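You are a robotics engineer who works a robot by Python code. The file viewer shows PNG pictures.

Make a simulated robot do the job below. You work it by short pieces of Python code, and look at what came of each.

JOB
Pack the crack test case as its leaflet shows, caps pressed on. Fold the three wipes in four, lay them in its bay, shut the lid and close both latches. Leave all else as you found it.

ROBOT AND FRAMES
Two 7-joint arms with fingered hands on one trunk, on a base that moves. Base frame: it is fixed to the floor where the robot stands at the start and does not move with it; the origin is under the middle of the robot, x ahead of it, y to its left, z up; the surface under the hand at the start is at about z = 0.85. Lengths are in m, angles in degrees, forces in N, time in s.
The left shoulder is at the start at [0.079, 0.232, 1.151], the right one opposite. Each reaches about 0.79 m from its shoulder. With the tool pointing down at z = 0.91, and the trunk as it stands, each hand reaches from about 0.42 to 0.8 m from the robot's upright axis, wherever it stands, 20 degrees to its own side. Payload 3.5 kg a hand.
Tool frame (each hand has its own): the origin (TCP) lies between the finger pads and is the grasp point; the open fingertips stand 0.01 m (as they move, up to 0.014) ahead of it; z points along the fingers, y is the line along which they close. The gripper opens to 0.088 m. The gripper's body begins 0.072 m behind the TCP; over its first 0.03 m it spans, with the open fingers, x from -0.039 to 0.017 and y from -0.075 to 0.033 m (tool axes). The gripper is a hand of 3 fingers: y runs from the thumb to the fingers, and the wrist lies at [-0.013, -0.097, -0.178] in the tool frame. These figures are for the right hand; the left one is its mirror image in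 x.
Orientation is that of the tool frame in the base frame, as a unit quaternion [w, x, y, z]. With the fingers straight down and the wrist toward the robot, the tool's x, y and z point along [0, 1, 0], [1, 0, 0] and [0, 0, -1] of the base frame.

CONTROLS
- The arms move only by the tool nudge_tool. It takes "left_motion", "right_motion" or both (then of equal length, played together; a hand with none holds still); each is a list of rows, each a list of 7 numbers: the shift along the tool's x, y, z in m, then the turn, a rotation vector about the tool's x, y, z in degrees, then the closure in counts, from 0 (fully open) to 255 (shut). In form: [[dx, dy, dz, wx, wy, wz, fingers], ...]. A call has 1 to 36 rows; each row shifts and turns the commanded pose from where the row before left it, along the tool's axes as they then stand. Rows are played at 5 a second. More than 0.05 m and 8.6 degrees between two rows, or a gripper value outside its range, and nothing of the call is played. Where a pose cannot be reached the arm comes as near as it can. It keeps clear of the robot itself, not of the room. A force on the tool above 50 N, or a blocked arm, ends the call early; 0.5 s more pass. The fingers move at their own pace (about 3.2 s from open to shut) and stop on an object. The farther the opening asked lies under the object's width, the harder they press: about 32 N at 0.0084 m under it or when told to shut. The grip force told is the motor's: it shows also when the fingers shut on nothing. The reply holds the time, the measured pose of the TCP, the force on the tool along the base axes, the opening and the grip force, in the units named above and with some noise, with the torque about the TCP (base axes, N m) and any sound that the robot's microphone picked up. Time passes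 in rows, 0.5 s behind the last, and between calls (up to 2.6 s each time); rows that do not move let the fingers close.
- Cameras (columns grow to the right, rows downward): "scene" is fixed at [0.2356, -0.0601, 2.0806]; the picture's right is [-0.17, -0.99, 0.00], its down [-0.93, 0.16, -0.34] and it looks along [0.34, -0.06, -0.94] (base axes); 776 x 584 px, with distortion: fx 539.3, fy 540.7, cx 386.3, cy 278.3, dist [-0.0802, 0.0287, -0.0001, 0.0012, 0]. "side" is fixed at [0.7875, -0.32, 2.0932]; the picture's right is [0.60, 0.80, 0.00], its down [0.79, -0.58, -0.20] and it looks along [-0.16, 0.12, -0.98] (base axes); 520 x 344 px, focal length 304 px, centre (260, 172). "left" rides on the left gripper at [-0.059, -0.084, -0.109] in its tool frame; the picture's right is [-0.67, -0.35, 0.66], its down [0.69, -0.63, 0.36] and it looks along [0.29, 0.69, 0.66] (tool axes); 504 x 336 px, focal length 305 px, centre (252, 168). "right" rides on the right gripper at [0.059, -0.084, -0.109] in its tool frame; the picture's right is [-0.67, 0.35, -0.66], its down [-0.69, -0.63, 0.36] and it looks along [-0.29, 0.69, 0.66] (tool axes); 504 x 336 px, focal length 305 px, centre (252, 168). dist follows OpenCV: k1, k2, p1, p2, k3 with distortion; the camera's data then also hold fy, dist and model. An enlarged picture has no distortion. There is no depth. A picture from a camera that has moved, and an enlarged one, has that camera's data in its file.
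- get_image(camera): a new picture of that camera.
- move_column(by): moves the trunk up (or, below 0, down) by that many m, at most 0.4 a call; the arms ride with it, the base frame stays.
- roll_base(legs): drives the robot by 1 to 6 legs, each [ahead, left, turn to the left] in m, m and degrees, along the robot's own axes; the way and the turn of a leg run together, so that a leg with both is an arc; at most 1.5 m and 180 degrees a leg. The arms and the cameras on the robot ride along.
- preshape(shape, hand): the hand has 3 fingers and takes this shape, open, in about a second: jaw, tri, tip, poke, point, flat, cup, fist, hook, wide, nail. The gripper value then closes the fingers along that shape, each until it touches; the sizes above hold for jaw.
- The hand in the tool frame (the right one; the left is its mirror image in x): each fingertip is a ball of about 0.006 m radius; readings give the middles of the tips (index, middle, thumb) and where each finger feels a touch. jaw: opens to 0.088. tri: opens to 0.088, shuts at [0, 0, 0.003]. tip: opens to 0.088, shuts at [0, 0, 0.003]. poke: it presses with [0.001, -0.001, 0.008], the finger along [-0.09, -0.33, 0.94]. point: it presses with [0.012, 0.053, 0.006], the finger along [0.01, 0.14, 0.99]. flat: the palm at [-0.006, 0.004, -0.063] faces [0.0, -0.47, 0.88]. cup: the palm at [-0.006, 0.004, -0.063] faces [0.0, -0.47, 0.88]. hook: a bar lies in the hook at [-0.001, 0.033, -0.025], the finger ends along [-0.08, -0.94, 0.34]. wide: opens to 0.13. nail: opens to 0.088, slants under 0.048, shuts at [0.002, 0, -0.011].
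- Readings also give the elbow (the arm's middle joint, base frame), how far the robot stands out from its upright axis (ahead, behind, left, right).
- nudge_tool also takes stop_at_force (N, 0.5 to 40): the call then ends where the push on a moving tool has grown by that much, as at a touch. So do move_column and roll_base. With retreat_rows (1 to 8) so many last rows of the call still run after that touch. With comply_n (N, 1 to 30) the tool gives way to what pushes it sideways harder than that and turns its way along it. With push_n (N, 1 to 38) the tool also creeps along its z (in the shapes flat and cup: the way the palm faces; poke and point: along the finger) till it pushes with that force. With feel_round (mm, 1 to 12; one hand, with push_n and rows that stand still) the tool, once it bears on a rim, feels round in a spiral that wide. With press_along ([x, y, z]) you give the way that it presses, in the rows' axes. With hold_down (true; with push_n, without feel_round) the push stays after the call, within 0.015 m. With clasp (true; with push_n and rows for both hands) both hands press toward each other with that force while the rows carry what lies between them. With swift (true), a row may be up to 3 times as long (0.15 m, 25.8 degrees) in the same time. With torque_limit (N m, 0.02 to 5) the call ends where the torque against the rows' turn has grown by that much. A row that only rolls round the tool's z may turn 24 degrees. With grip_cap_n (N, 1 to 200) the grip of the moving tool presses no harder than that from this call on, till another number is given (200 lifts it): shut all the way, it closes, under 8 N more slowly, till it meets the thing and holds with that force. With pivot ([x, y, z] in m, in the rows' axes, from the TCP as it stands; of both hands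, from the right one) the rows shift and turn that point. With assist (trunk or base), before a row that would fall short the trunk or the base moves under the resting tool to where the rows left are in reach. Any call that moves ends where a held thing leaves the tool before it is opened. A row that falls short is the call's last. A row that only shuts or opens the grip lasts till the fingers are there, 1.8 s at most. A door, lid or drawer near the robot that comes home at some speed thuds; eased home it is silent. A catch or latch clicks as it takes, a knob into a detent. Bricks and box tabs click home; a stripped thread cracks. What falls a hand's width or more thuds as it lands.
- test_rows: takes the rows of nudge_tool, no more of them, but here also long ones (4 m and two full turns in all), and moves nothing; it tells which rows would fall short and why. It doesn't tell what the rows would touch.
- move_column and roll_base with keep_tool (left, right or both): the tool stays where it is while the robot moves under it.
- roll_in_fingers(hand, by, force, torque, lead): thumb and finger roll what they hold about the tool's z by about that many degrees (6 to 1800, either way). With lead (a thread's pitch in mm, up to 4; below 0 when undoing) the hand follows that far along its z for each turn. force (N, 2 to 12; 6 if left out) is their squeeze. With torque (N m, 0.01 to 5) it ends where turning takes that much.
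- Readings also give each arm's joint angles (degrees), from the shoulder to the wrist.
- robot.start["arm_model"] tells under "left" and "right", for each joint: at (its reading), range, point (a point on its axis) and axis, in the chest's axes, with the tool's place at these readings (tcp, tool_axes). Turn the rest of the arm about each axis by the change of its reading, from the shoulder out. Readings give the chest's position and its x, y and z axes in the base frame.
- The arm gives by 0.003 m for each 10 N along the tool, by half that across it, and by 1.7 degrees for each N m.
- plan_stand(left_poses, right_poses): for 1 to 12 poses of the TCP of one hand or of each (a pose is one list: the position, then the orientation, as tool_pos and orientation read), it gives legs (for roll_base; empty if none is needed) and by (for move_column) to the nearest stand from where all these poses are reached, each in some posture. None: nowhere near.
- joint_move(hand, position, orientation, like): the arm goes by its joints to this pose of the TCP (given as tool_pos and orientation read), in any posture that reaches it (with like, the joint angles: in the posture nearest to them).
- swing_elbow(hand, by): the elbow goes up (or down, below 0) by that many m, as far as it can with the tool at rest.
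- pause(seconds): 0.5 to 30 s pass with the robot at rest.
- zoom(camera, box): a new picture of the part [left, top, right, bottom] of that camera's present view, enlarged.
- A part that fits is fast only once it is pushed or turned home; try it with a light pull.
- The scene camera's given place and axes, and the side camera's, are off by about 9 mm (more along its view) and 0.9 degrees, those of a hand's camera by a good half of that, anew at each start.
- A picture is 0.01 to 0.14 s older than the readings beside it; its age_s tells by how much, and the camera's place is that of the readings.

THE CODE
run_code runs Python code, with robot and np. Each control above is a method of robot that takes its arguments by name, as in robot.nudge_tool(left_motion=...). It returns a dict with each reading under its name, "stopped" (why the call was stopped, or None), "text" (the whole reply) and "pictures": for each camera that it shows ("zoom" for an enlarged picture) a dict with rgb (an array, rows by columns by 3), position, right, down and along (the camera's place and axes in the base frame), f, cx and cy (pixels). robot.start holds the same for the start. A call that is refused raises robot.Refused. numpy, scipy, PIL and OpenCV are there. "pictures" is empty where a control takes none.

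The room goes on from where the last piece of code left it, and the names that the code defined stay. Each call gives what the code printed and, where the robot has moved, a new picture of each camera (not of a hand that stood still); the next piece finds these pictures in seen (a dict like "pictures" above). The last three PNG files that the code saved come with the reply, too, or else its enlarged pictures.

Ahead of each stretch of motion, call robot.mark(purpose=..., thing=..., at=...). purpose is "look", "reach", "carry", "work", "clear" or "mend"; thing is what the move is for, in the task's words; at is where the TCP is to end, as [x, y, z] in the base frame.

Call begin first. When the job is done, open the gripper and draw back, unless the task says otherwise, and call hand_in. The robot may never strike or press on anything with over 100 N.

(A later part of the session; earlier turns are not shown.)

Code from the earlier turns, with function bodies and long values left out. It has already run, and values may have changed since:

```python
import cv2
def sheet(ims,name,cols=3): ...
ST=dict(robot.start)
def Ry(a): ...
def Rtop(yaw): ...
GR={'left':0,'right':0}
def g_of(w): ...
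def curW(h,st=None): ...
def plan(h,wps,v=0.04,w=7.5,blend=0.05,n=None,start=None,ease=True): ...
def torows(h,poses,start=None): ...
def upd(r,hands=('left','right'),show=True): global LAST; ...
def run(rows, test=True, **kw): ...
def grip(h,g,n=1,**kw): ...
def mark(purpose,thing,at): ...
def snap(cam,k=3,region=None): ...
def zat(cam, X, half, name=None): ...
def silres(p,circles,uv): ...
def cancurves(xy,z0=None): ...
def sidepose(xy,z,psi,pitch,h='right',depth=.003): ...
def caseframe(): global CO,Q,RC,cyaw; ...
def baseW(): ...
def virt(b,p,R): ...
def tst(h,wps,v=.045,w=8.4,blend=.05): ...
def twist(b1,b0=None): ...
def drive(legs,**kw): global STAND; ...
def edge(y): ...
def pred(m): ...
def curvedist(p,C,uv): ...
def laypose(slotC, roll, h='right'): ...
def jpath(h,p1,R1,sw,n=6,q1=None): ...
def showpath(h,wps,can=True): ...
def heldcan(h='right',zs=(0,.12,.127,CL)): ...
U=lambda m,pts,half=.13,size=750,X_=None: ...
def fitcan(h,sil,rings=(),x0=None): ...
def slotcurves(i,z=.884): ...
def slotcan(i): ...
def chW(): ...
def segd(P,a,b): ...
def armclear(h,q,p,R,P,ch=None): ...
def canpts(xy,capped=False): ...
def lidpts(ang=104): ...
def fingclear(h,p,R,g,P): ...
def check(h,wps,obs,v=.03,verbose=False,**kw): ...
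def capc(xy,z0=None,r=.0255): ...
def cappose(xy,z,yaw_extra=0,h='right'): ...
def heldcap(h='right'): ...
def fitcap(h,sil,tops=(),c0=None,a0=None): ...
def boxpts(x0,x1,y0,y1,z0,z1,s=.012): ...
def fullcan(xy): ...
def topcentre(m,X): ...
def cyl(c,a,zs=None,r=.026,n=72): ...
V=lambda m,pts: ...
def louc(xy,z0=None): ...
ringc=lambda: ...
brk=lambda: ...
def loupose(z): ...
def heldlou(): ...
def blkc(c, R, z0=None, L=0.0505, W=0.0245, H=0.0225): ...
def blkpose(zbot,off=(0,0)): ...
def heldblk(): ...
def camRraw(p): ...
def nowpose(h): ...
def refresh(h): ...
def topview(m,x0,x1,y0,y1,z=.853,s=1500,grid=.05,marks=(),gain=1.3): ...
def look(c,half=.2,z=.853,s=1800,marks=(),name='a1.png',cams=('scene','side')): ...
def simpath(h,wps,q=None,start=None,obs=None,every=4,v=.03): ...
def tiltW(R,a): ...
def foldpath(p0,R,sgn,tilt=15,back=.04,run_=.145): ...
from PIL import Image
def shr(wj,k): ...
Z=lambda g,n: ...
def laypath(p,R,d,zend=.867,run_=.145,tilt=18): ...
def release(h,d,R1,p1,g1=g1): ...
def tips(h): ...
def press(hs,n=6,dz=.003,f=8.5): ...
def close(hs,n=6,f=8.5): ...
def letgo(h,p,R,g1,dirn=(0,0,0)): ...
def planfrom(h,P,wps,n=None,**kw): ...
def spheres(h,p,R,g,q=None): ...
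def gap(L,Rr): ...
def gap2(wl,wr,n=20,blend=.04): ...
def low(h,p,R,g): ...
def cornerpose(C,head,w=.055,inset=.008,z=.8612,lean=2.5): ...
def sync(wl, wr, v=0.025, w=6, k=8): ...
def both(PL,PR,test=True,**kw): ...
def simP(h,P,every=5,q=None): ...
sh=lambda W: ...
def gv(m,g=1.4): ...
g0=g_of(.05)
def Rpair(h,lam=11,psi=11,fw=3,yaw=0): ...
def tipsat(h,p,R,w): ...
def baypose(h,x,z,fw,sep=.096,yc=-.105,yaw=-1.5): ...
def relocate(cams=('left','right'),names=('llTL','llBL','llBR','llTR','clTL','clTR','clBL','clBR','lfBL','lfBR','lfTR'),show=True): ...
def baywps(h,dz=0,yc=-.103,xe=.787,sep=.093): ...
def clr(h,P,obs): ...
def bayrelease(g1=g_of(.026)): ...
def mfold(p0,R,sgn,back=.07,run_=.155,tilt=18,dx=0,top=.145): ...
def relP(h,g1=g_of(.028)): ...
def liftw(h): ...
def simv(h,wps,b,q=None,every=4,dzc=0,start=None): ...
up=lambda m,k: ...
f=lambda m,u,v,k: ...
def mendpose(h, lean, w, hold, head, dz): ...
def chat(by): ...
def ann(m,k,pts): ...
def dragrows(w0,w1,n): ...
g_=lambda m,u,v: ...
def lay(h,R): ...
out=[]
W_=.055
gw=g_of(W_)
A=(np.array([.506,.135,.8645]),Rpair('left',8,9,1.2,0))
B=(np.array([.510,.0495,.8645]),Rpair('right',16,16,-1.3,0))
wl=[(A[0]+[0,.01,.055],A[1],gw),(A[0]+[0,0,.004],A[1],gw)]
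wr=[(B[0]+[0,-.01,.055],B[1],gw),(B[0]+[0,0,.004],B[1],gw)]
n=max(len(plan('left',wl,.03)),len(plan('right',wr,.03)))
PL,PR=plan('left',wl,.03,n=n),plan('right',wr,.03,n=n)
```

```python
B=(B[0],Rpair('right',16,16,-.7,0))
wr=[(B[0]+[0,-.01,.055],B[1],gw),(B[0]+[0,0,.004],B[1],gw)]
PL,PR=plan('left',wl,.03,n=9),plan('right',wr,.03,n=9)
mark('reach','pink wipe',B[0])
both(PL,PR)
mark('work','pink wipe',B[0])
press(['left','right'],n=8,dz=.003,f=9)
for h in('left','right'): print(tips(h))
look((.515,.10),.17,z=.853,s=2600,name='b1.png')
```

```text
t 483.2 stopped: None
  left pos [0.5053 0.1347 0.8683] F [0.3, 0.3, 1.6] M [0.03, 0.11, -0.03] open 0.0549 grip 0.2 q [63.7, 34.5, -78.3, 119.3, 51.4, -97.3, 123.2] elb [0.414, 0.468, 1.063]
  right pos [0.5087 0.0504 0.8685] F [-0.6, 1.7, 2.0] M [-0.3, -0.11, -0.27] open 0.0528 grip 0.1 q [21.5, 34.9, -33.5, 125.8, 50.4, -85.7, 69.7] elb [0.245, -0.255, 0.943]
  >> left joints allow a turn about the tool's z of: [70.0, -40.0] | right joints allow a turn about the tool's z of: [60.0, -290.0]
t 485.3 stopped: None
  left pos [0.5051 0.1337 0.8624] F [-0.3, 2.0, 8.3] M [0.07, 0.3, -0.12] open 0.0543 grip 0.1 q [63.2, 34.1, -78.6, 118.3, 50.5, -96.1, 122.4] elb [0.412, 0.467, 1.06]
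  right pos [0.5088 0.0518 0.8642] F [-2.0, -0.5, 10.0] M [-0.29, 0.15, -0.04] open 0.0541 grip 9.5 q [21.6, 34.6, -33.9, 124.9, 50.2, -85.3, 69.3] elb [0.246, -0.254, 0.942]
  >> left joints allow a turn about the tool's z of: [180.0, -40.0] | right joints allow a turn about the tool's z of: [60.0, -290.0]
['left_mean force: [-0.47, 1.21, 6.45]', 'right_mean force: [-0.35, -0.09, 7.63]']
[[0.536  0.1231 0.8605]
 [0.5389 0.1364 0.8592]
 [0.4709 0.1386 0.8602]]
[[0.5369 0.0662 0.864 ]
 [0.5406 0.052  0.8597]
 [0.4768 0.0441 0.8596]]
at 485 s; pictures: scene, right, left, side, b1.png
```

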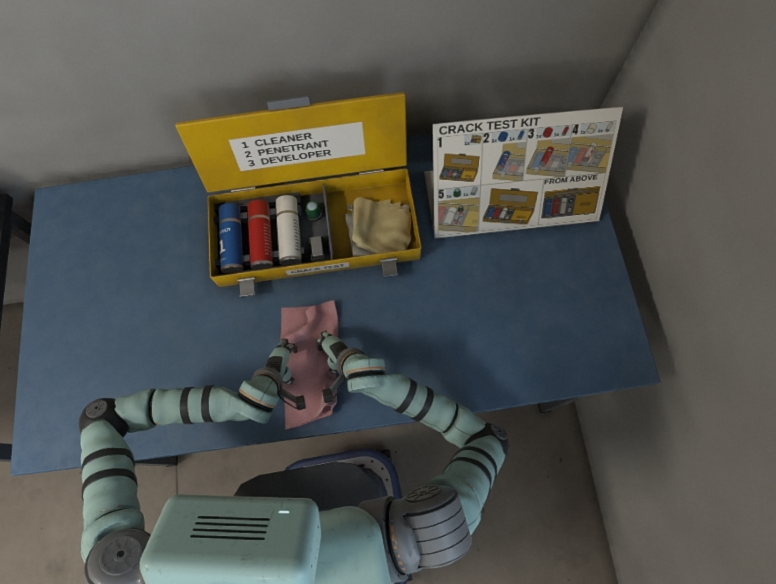

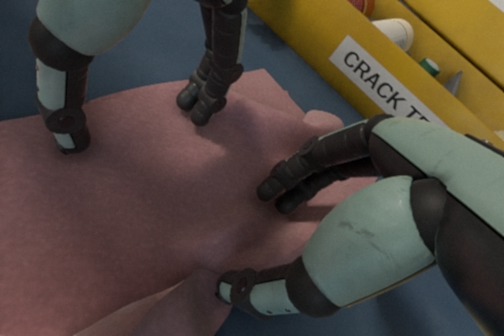

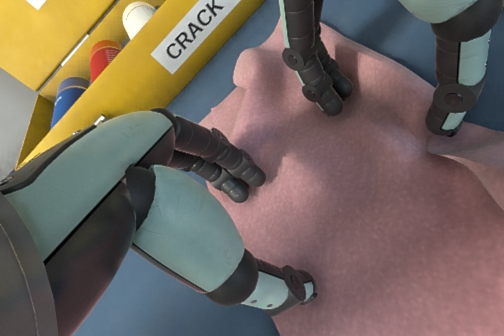

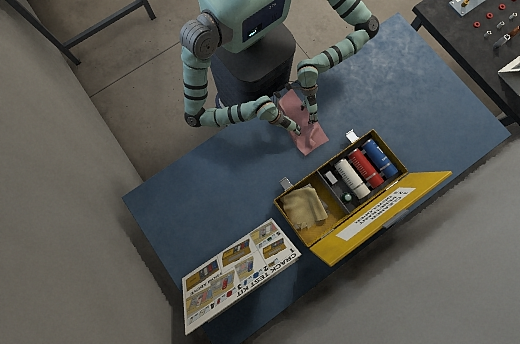

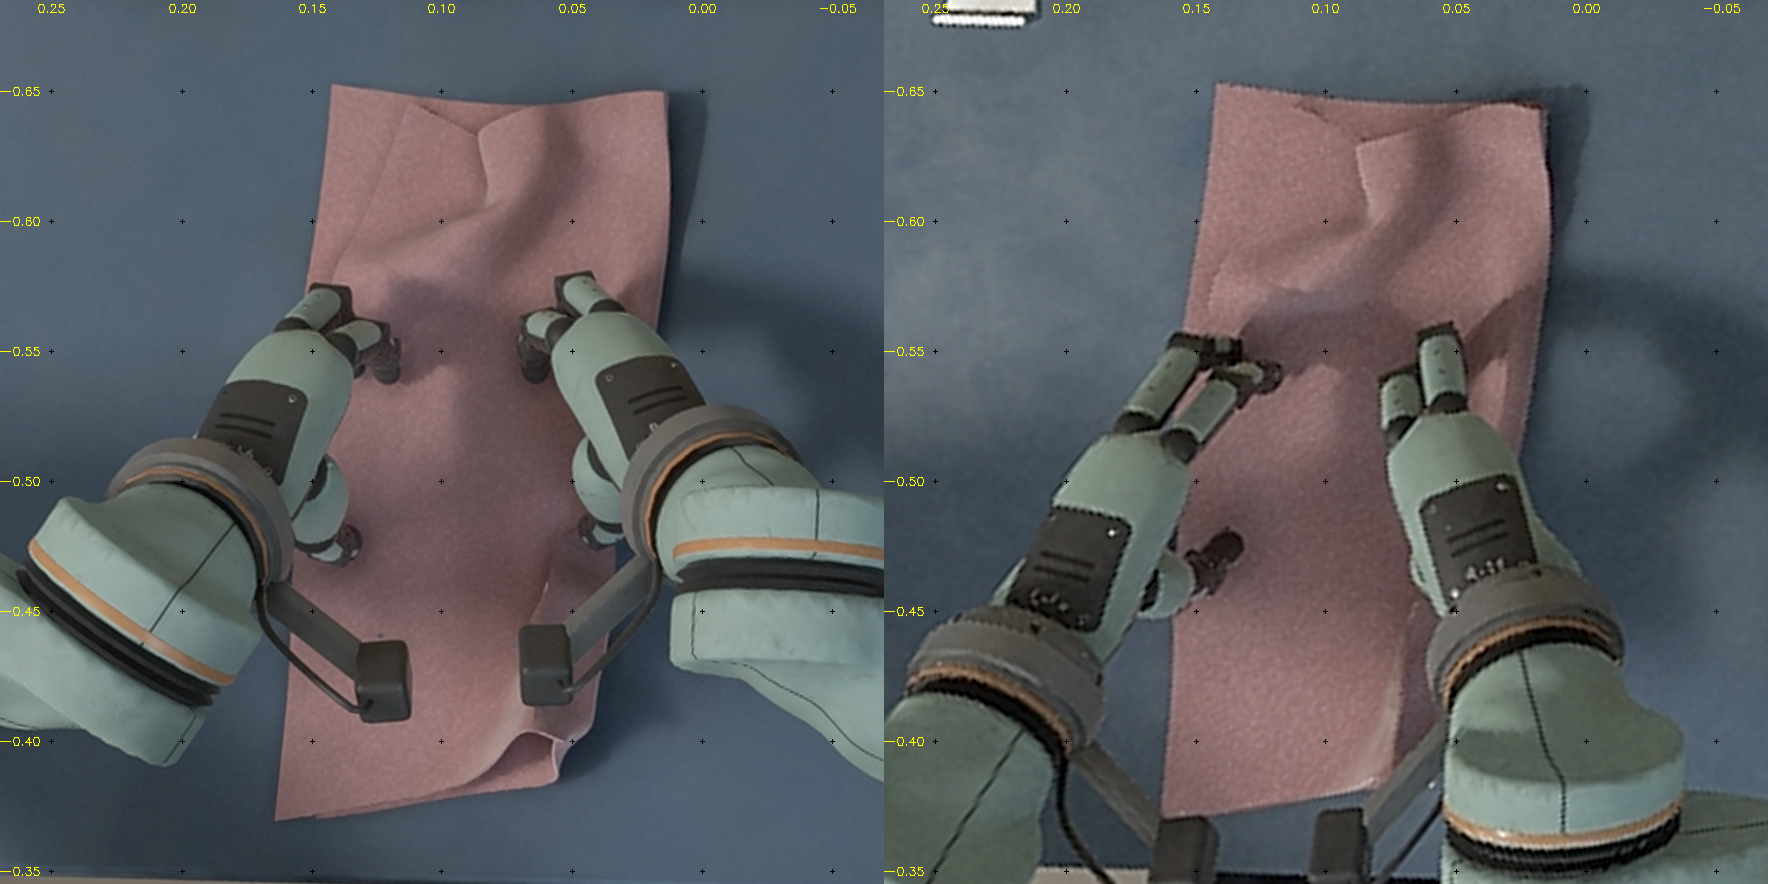

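```python
close(['left','right'],n=11,f=9)
for h in('left','right'): print(tips(h))
look((.515,.10),.17,z=.853,s=2600,name='b1.png')
ms=[snap('left',2),snap('right',2)]
sheet([cv2.resize(gv(m,1.2),(950,640)) for m in ms],'b2.png',2)
```

```text
t 488.8 stopped: stopped in row 3 (left hand): the held thing left the tool; the commanded pose is now the measured one
  left pos [0.5065 0.1334 0.862 ] F [1.0, -1.3, 7.4] M [0.09, 0.14, -0.02] open 0.0408 grip 0.0 q [63.1, 34.1, -78.6, 118.2, 50.1, -96.1, 122.5] elb [0.412, 0.467, 1.059]
  right pos [0.5101 0.0523 0.8629] F [0.0, 0.1, 3.1] M [0.17, -0.32, -0.02] open 0.02 grip 8.0 q [21.3, 34.5, -34.0, 124.8, 49.3, -84.5, 68.9] elb [0.244, -0.253, 0.941]
  >> left joints allow a turn about the tool's z of: [180.0, -50.0] | right joints allow a turn about the tool's z of: [60.0, -290.0] | stopped in row 3 (left hand): the held thing left the tool; the commanded pose is now the measured one
['left_mean force: [-0.23, 0.19, 5.7]', 'left_fingertips: [[-0.0049, 0.0274, 0.0028], [0.0089, 0.0276, 0.0042], [-0.0003, -0.0276, 0.0013]]', 'right_mean force: [-0.66, 0.96, 7.04]', 'right_fingertips: [[0.0047, 0.0128, 0.0026], [-0.0091, 0.0182, 0.0018], [0.0011, -0.0076, 0.0003]]']
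[[0.5328 0.1239 0.8611]
 [0.5353 0.1372 0.8579]
 [0.4793 0.1374 0.8595]]
[[0.5211 0.0608 0.8625]
 [0.5301 0.0493 0.8598]
 [0.5025 0.0513 0.8624]]
at 490 s; pictures: scene, right, left, side, b1.png, b2.png
```

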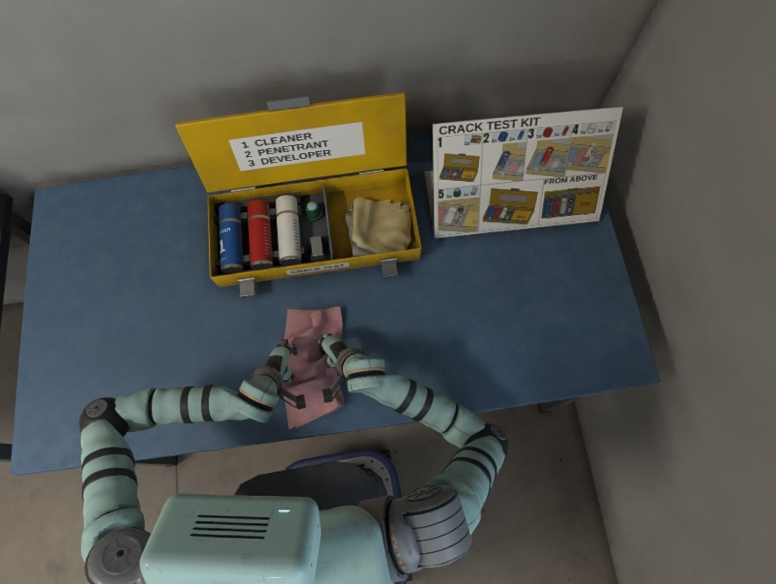

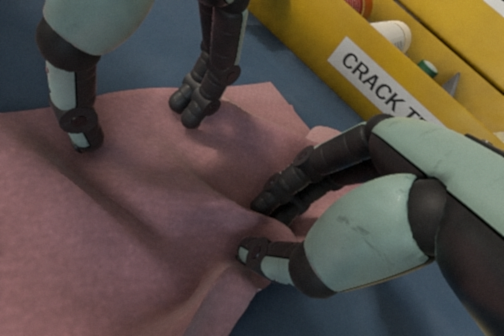

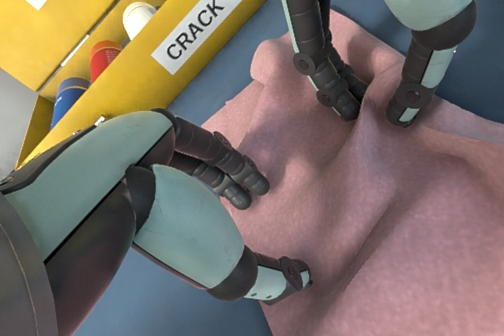

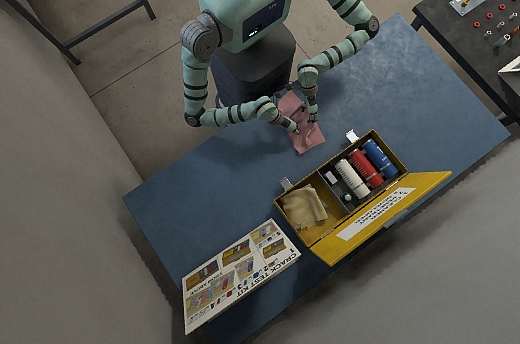

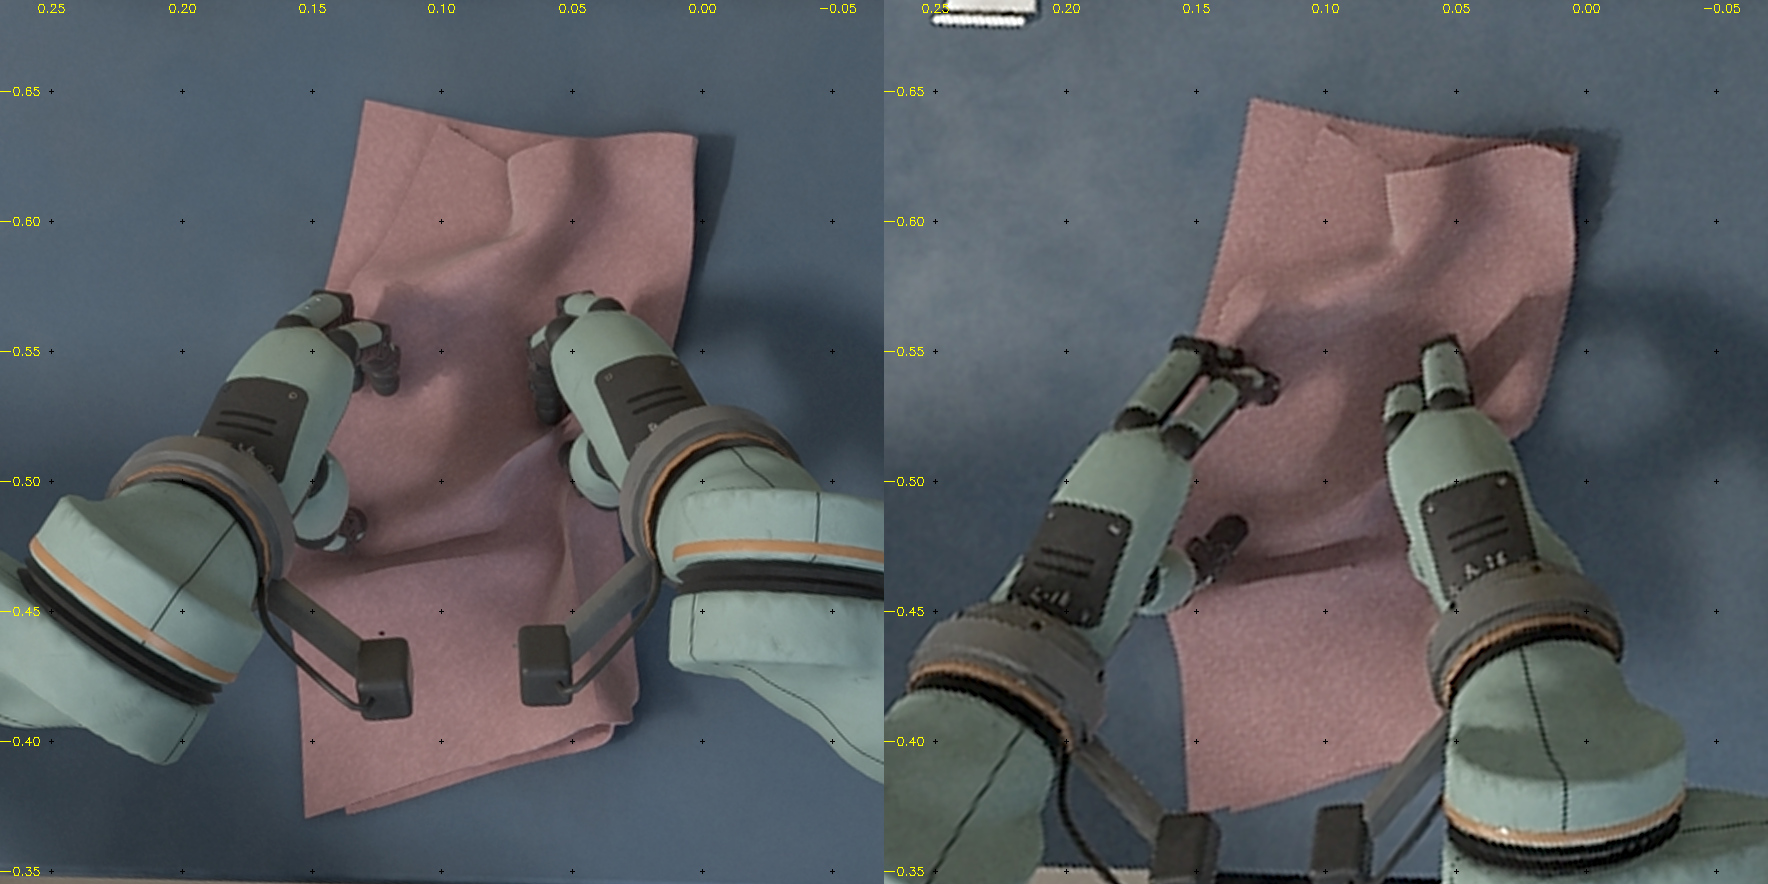

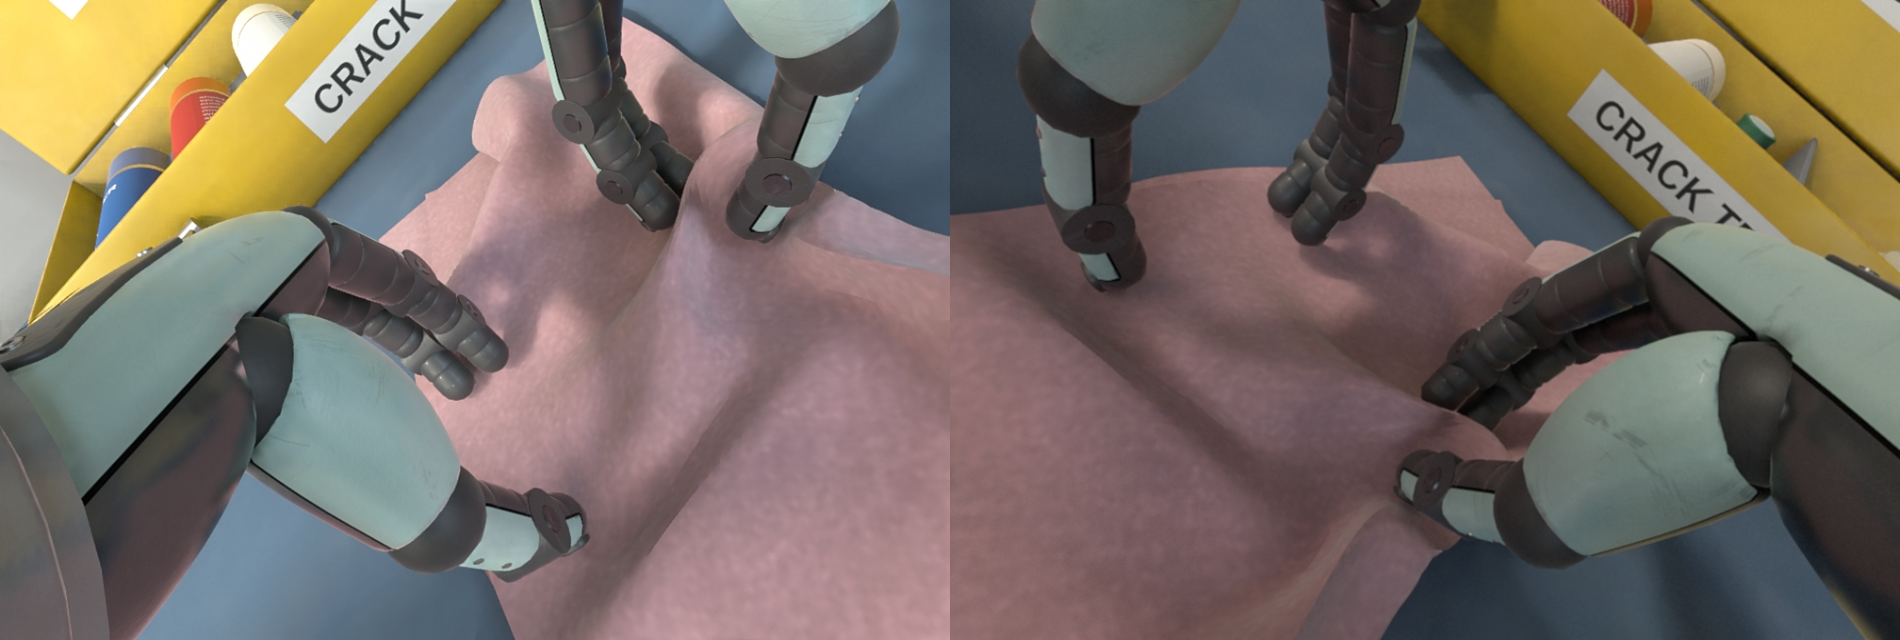

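```python
GR['left']=g_of(.041);GR['right']=g_of(.02)
p,R=curW('left')
rl=torows('left',[(p+[0,0,-.0005],Ry(-1.8)@R,GR['left'])])+Z(GR['left'],4)
r=run({'left':rl,'right':Z(GR['right'],5)},False,push_n=9)
for h in('left','right'): print(tips(h))
gl=np.linspace(GR['left'],255,9)[1:];gr=[GR['right']]*3+list(np.linspace(GR['right'],255,6)[1:])
r=run({'left':[[0,0,0,0,0,0,int(g)] for g in gl]+Z(255,1),'right':[[0,0,0,0,0,0,int(g)] for g in gr]+Z(255,1)},False,push_n=9)
for h in('left','right'): print(tips(h))
look((.515,.10),.17,z=.853,s=2600,name='b1.png')
ms=[snap('left',2),snap('right',2)]
sheet([cv2.resize(gv(m,1.2),(950,640)) for m in ms],'b2.png',2)
```

```text
t 491.3 stopped: None
  left pos [0.505  0.1339 0.863 ] F [-0.1, -0.4, 6.4] M [0.09, 0.22, 0.01] open 0.0403 grip 0.1 q [62.7, 33.9, -78.9, 118.8, 48.5, -97.3, 123.2] elb [0.411, 0.467, 1.057]
  right pos [0.5097 0.0533 0.8632] F [1.5, 0.6, 11.5] M [0.08, -0.33, 0.02] open 0.0203 grip 0.1 q [21.4, 34.4, -34.1, 124.7, 49.0, -84.4, 68.9] elb [0.244, -0.253, 0.941]
  >> left joints allow a turn about the tool's z of: [190.0, -50.0] | right joints allow a turn about the tool's z of: [60.0, -290.0]
[[0.53   0.125  0.8627]
 [0.5318 0.1398 0.8604]
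 [0.4785 0.1379 0.8597]]
[[0.5228 0.0627 0.8625]
 [0.5272 0.0502 0.8589]
 [0.4948 0.0493 0.8609]]
t 496.2 stopped: None
  left pos [0.5052 0.1335 0.8612] F [-0.5, -0.4, 8.1] M [0.14, -0.03, 0.03] open 0.006 grip 32.5 q [62.2, 33.8, -79.0, 118.6, 47.4, -96.9, 123.1] elb [0.41, 0.467, 1.054]
  right pos [0.5097 0.0528 0.8614] F [-0.7, -0.7, 10.1] M [-0.06, -0.22, -0.1] open 0.0057 grip 32.1 q [21.2, 34.3, -34.2, 124.4, 48.7, -83.9, 68.6] elb [0.244, -0.253, 0.94]
  >> left joints allow a turn about the tool's z of: [190.0, -60.0] | right joints allow a turn about the tool's z of: [60.0, -290.0]
[[0.512  0.1271 0.8607]
 [0.5143 0.1392 0.8588]
 [0.501  0.1328 0.8603]]
[[0.5155 0.0598 0.8607]
 [0.517  0.0486 0.8595]
 [0.5043 0.0534 0.8615]]
at 497 s; pictures: scene, right, left, side, b1.png, b2.png
```

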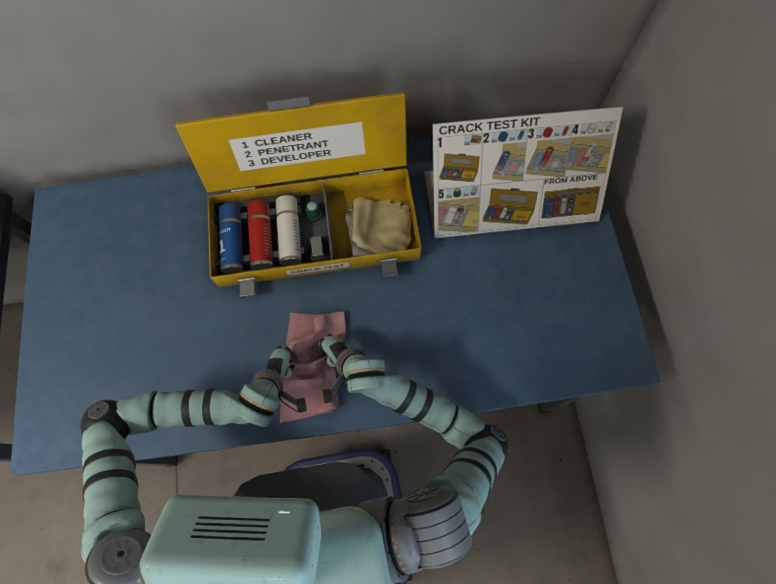

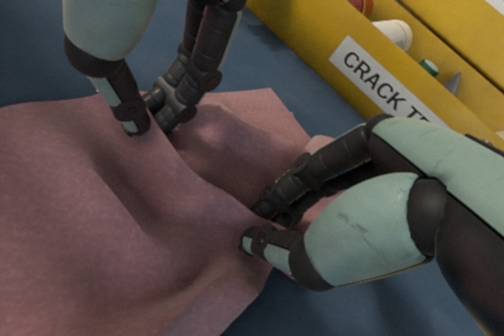

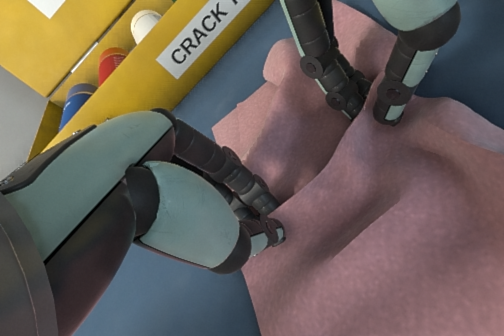

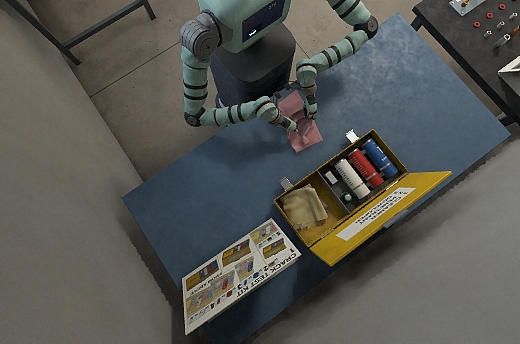

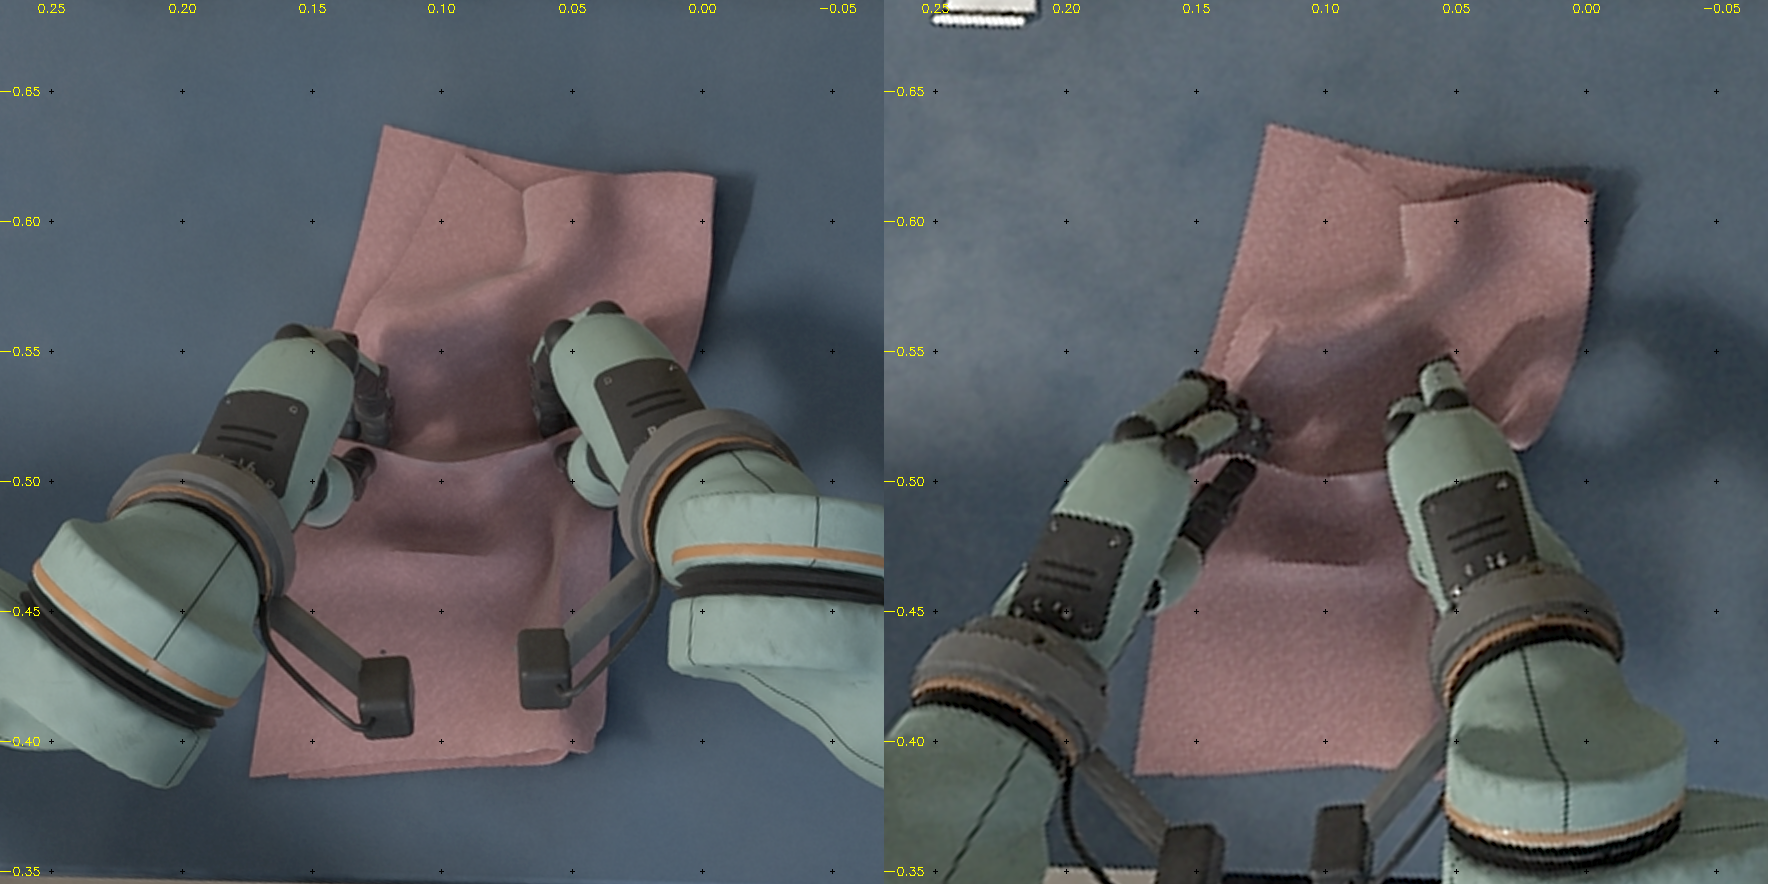

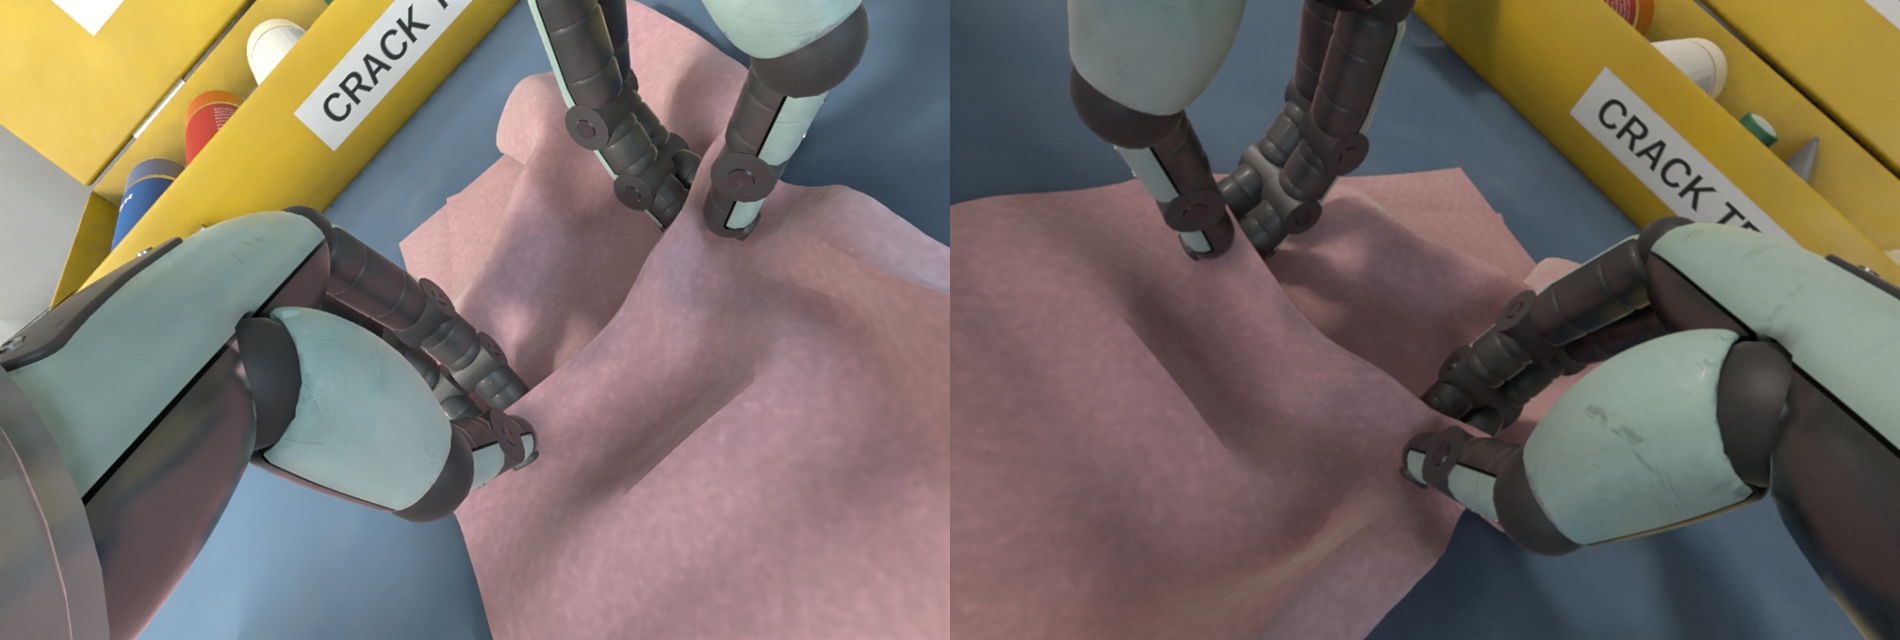

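```python
pl,Rl=curW('left');pr,Rr=curW('right');print(np.linalg.norm(pl-pr))
PL,PR=sync([(pl+[0,0,.010],Rl),(pl+[.008,0,.05],Rl)],[(pr+[0,0,.010],Rr),(pr+[.008,0,.05],Rr)],v=.01)
mark('work','pink wipe',PR[-1][0])
both(PL,PR)
for h in('left','right'): print(tips(h))
ms=[zat('scene',np.array([.515,.1,.88]),.13),zat('side',np.array([.515,.1,.88]),.13),snap('left',2),snap('right',2)]
sheet([cv2.resize(gv(m,1.2),(900,640)) for m in ms],'b1.png',2)
```

```text
0.0808717503211103
t 498.7 stopped: None
  left pos [0.5142 0.1336 0.9084] F [1.6, -1.6, 0.7] M [0.24, 0.12, -0.03] open 0.0008 grip 32.1 q [66.3, 35.2, -73.9, 122.0, 56.9, -102.4, 123.3] elb [0.421, 0.468, 1.078]
  right pos [0.5176 0.0532 0.9074] F [0.1, 0.6, 0.3] M [-0.03, 0.0, 0.0] open 0.0039 grip 32.4 q [26.8, 35.2, -31.4, 128.0, 57.6, -93.7, 74.7] elb [0.272, -0.253, 0.955]
  >> left joints allow a turn about the tool's z of: [60.0, -30.0] | right joints allow a turn about the tool's z of: [50.0, -290.0]
[[0.5205 0.1272 0.9062]
 [0.5224 0.1443 0.9057]
 [0.5092 0.1338 0.907 ]]
[[0.5216 0.0602 0.9059]
 [0.5239 0.0506 0.9055]
 [0.5122 0.0538 0.9076]]
at 499 s; pictures: scene, right, left, side, b1.png
```

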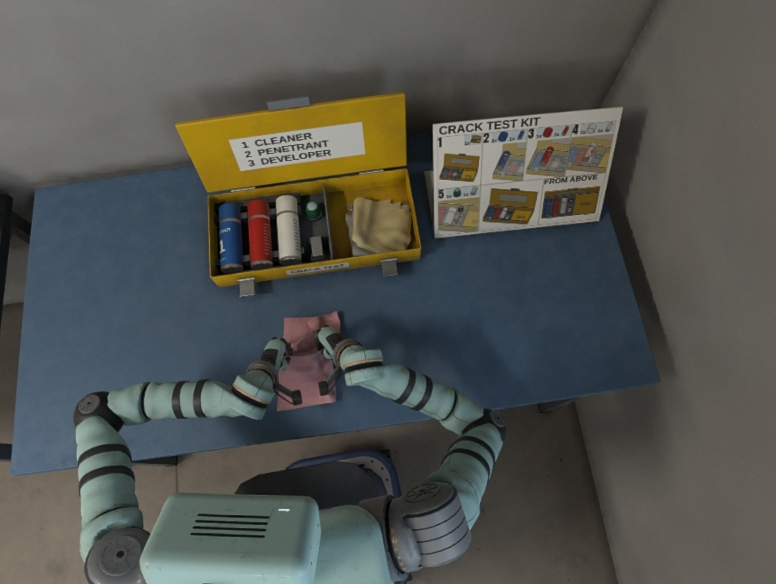

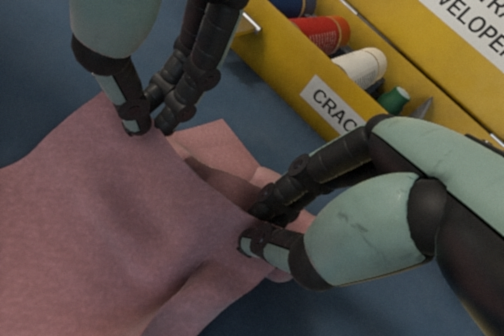

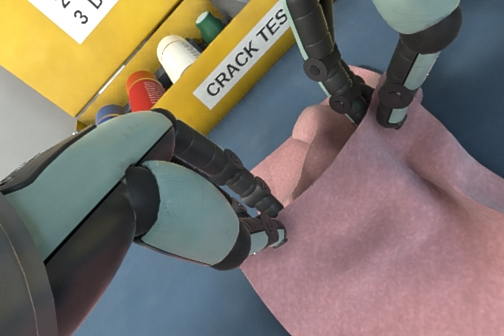

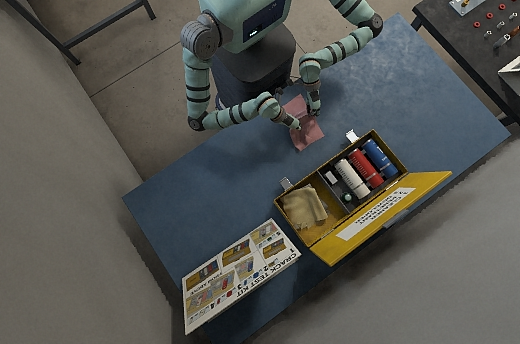

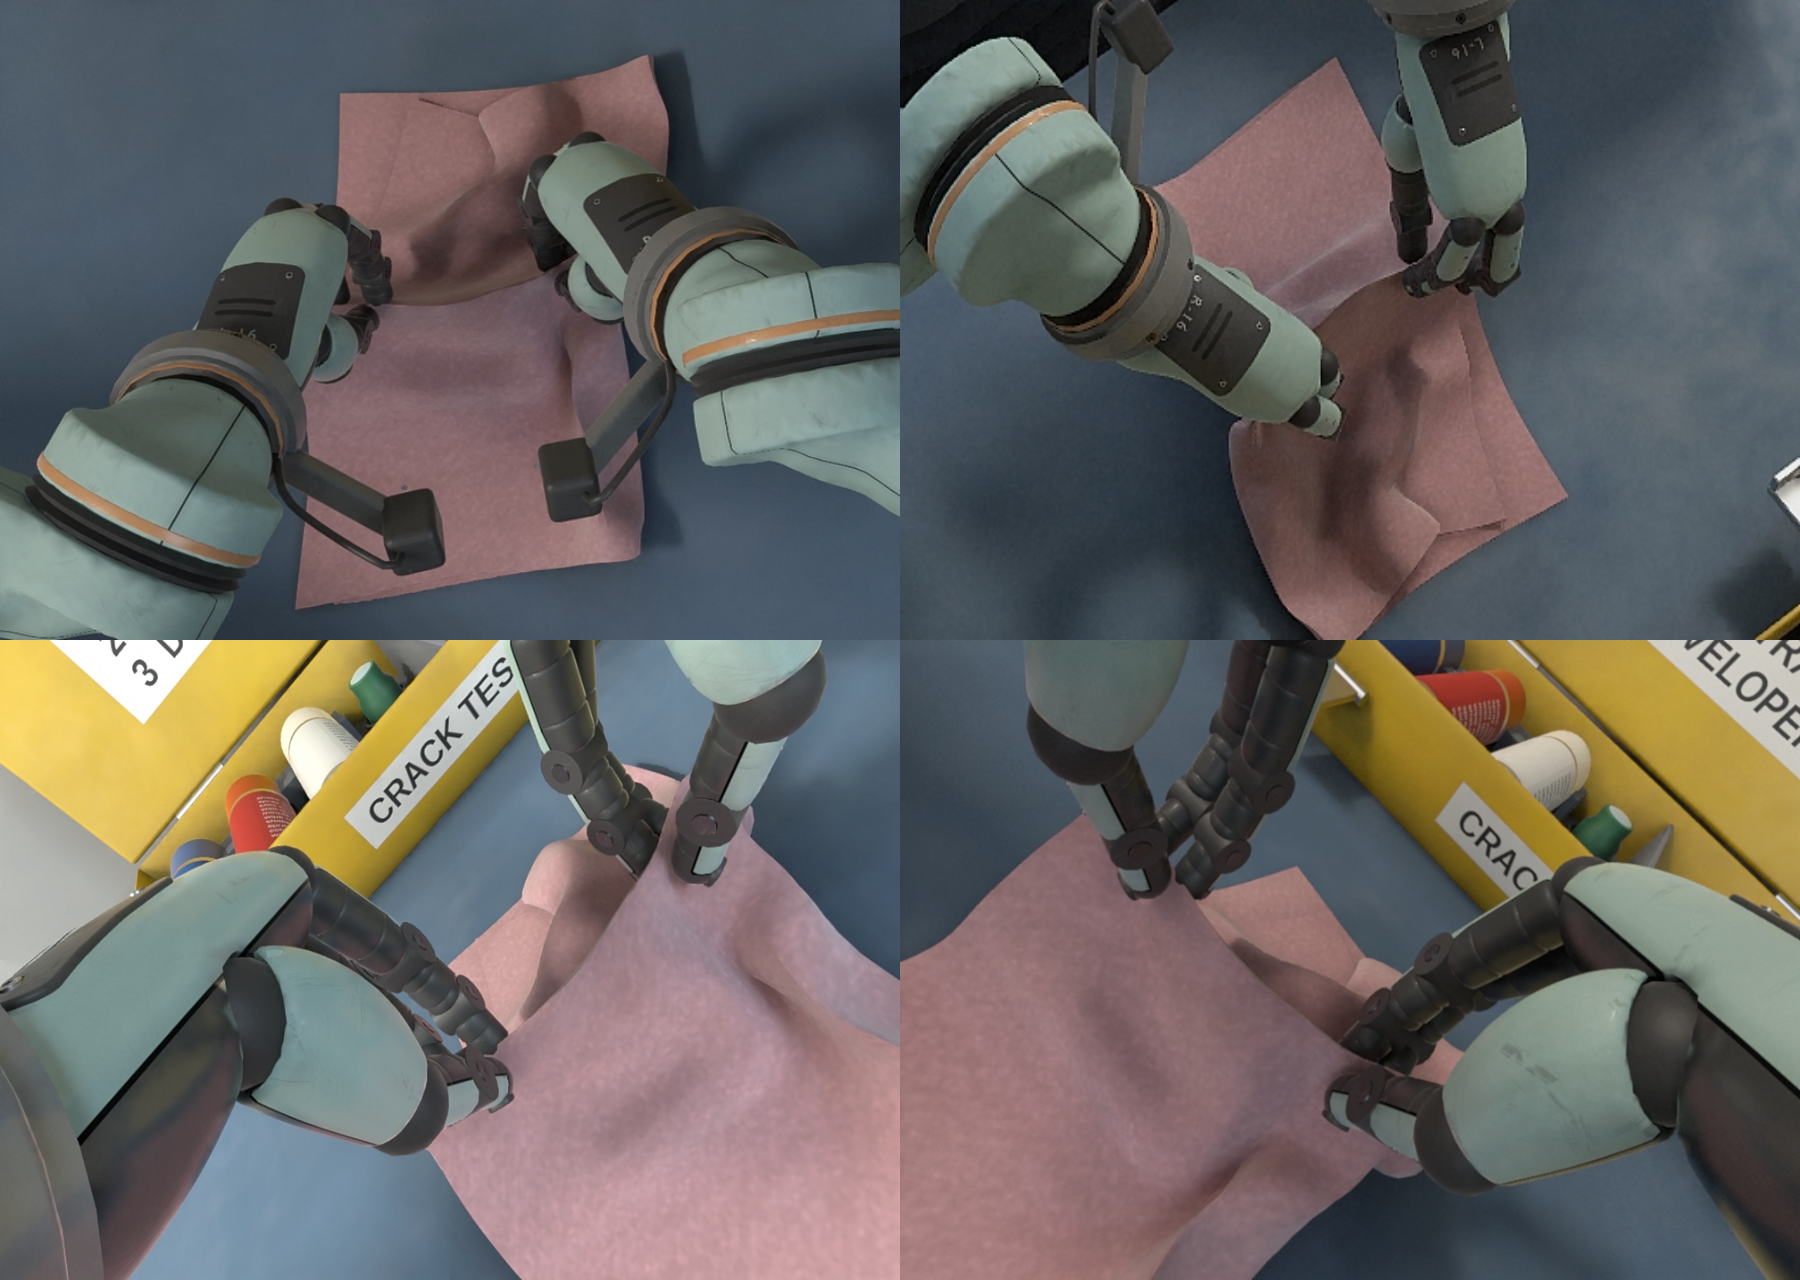

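```python
X=curW('left')[0]
a1=zat('right',X,.025);a2=zat('left',X,.025);a3=zat('side',X,.03);a4=zat('scene',X,.03)
sheet([cv2.resize(gv(m,1.5),(900,620),interpolation=cv2.INTER_CUBIC) for m in(a1,a2,a3,a4)],'b1.png',2);print(ST['left_fingertips'],LAST.get('left_touch'))
```

```text
[[-0.005, 0.007, 0.0034], [0.0121, 0.0061, 0.0017], [-0.0005, -0.0051, 0.0011]] None
at 499 s; pictures: b1.png
```

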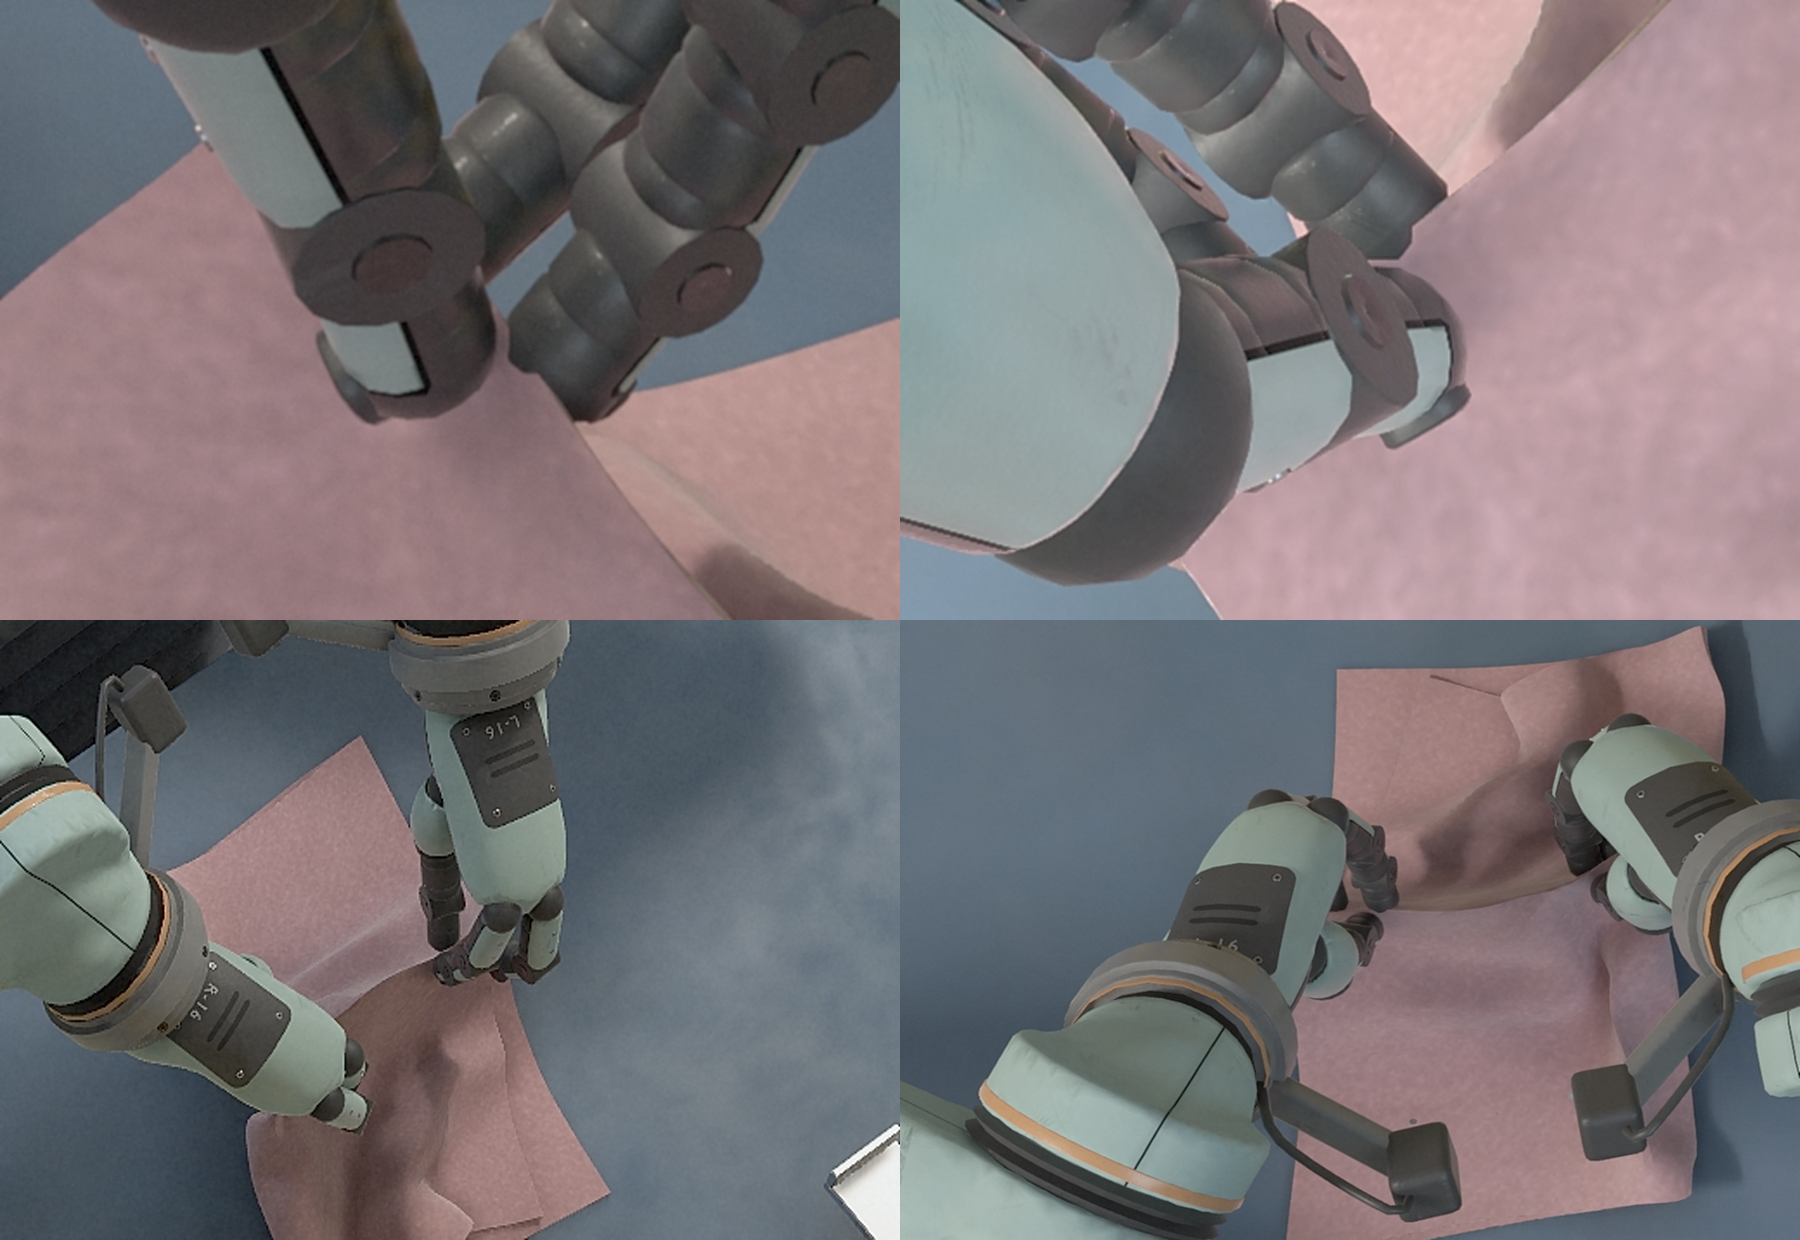

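```python
p,R=curW('left');pr,Rr=curW('right')
g4=g_of(.04)
P=[(p,R,g) for g in(236,218,200,182)]+[(p+[0,0,-.003],R,164),(p+[0,.001,-.008],R,148),(p+[0,.002,-.015],R,g4),(p+[0,.002,-.022],R,g4),(p+[0,.002,-.026],R,g4)]
print(min(gap(a_,(pr,Rr,255)) for a_ in P))
mark('mend','pink wipe',P[-1][0])
run({'left':torows('left',P)+Z(g4,1)})
X=curW('left')[0];print(tips('left'))
a1=zat('right',X,.04);a2=zat('left',X,.05);a3=zat('side',X,.03);a4=zat('scene',X,.03)
sheet([cv2.resize(gv(m,1.5),(900,620),interpolation=cv2.INTER_CUBIC) for m in(a1,a2,a3,a4)],'b1.png',2)
```

```text
(0.007, 'cam', 'cam')
t 502.4 stopped: None
  left pos [0.5141 0.1356 0.8817] F [0.1, -2.0, 0.7] M [0.37, -0.08, 0.15] open 0.038 grip 0.0 q [64.1, 34.9, -76.6, 119.8, 51.6, -98.5, 122.3] elb [0.415, 0.469, 1.066]
  >> left joints allow a turn about the tool's z of: [70.0, -40.0]
[[0.539  0.1266 0.8802]
 [0.5409 0.1401 0.8795]
 [0.4883 0.139  0.8765]]
at 502 s; pictures: scene, left, side, b1.png
```

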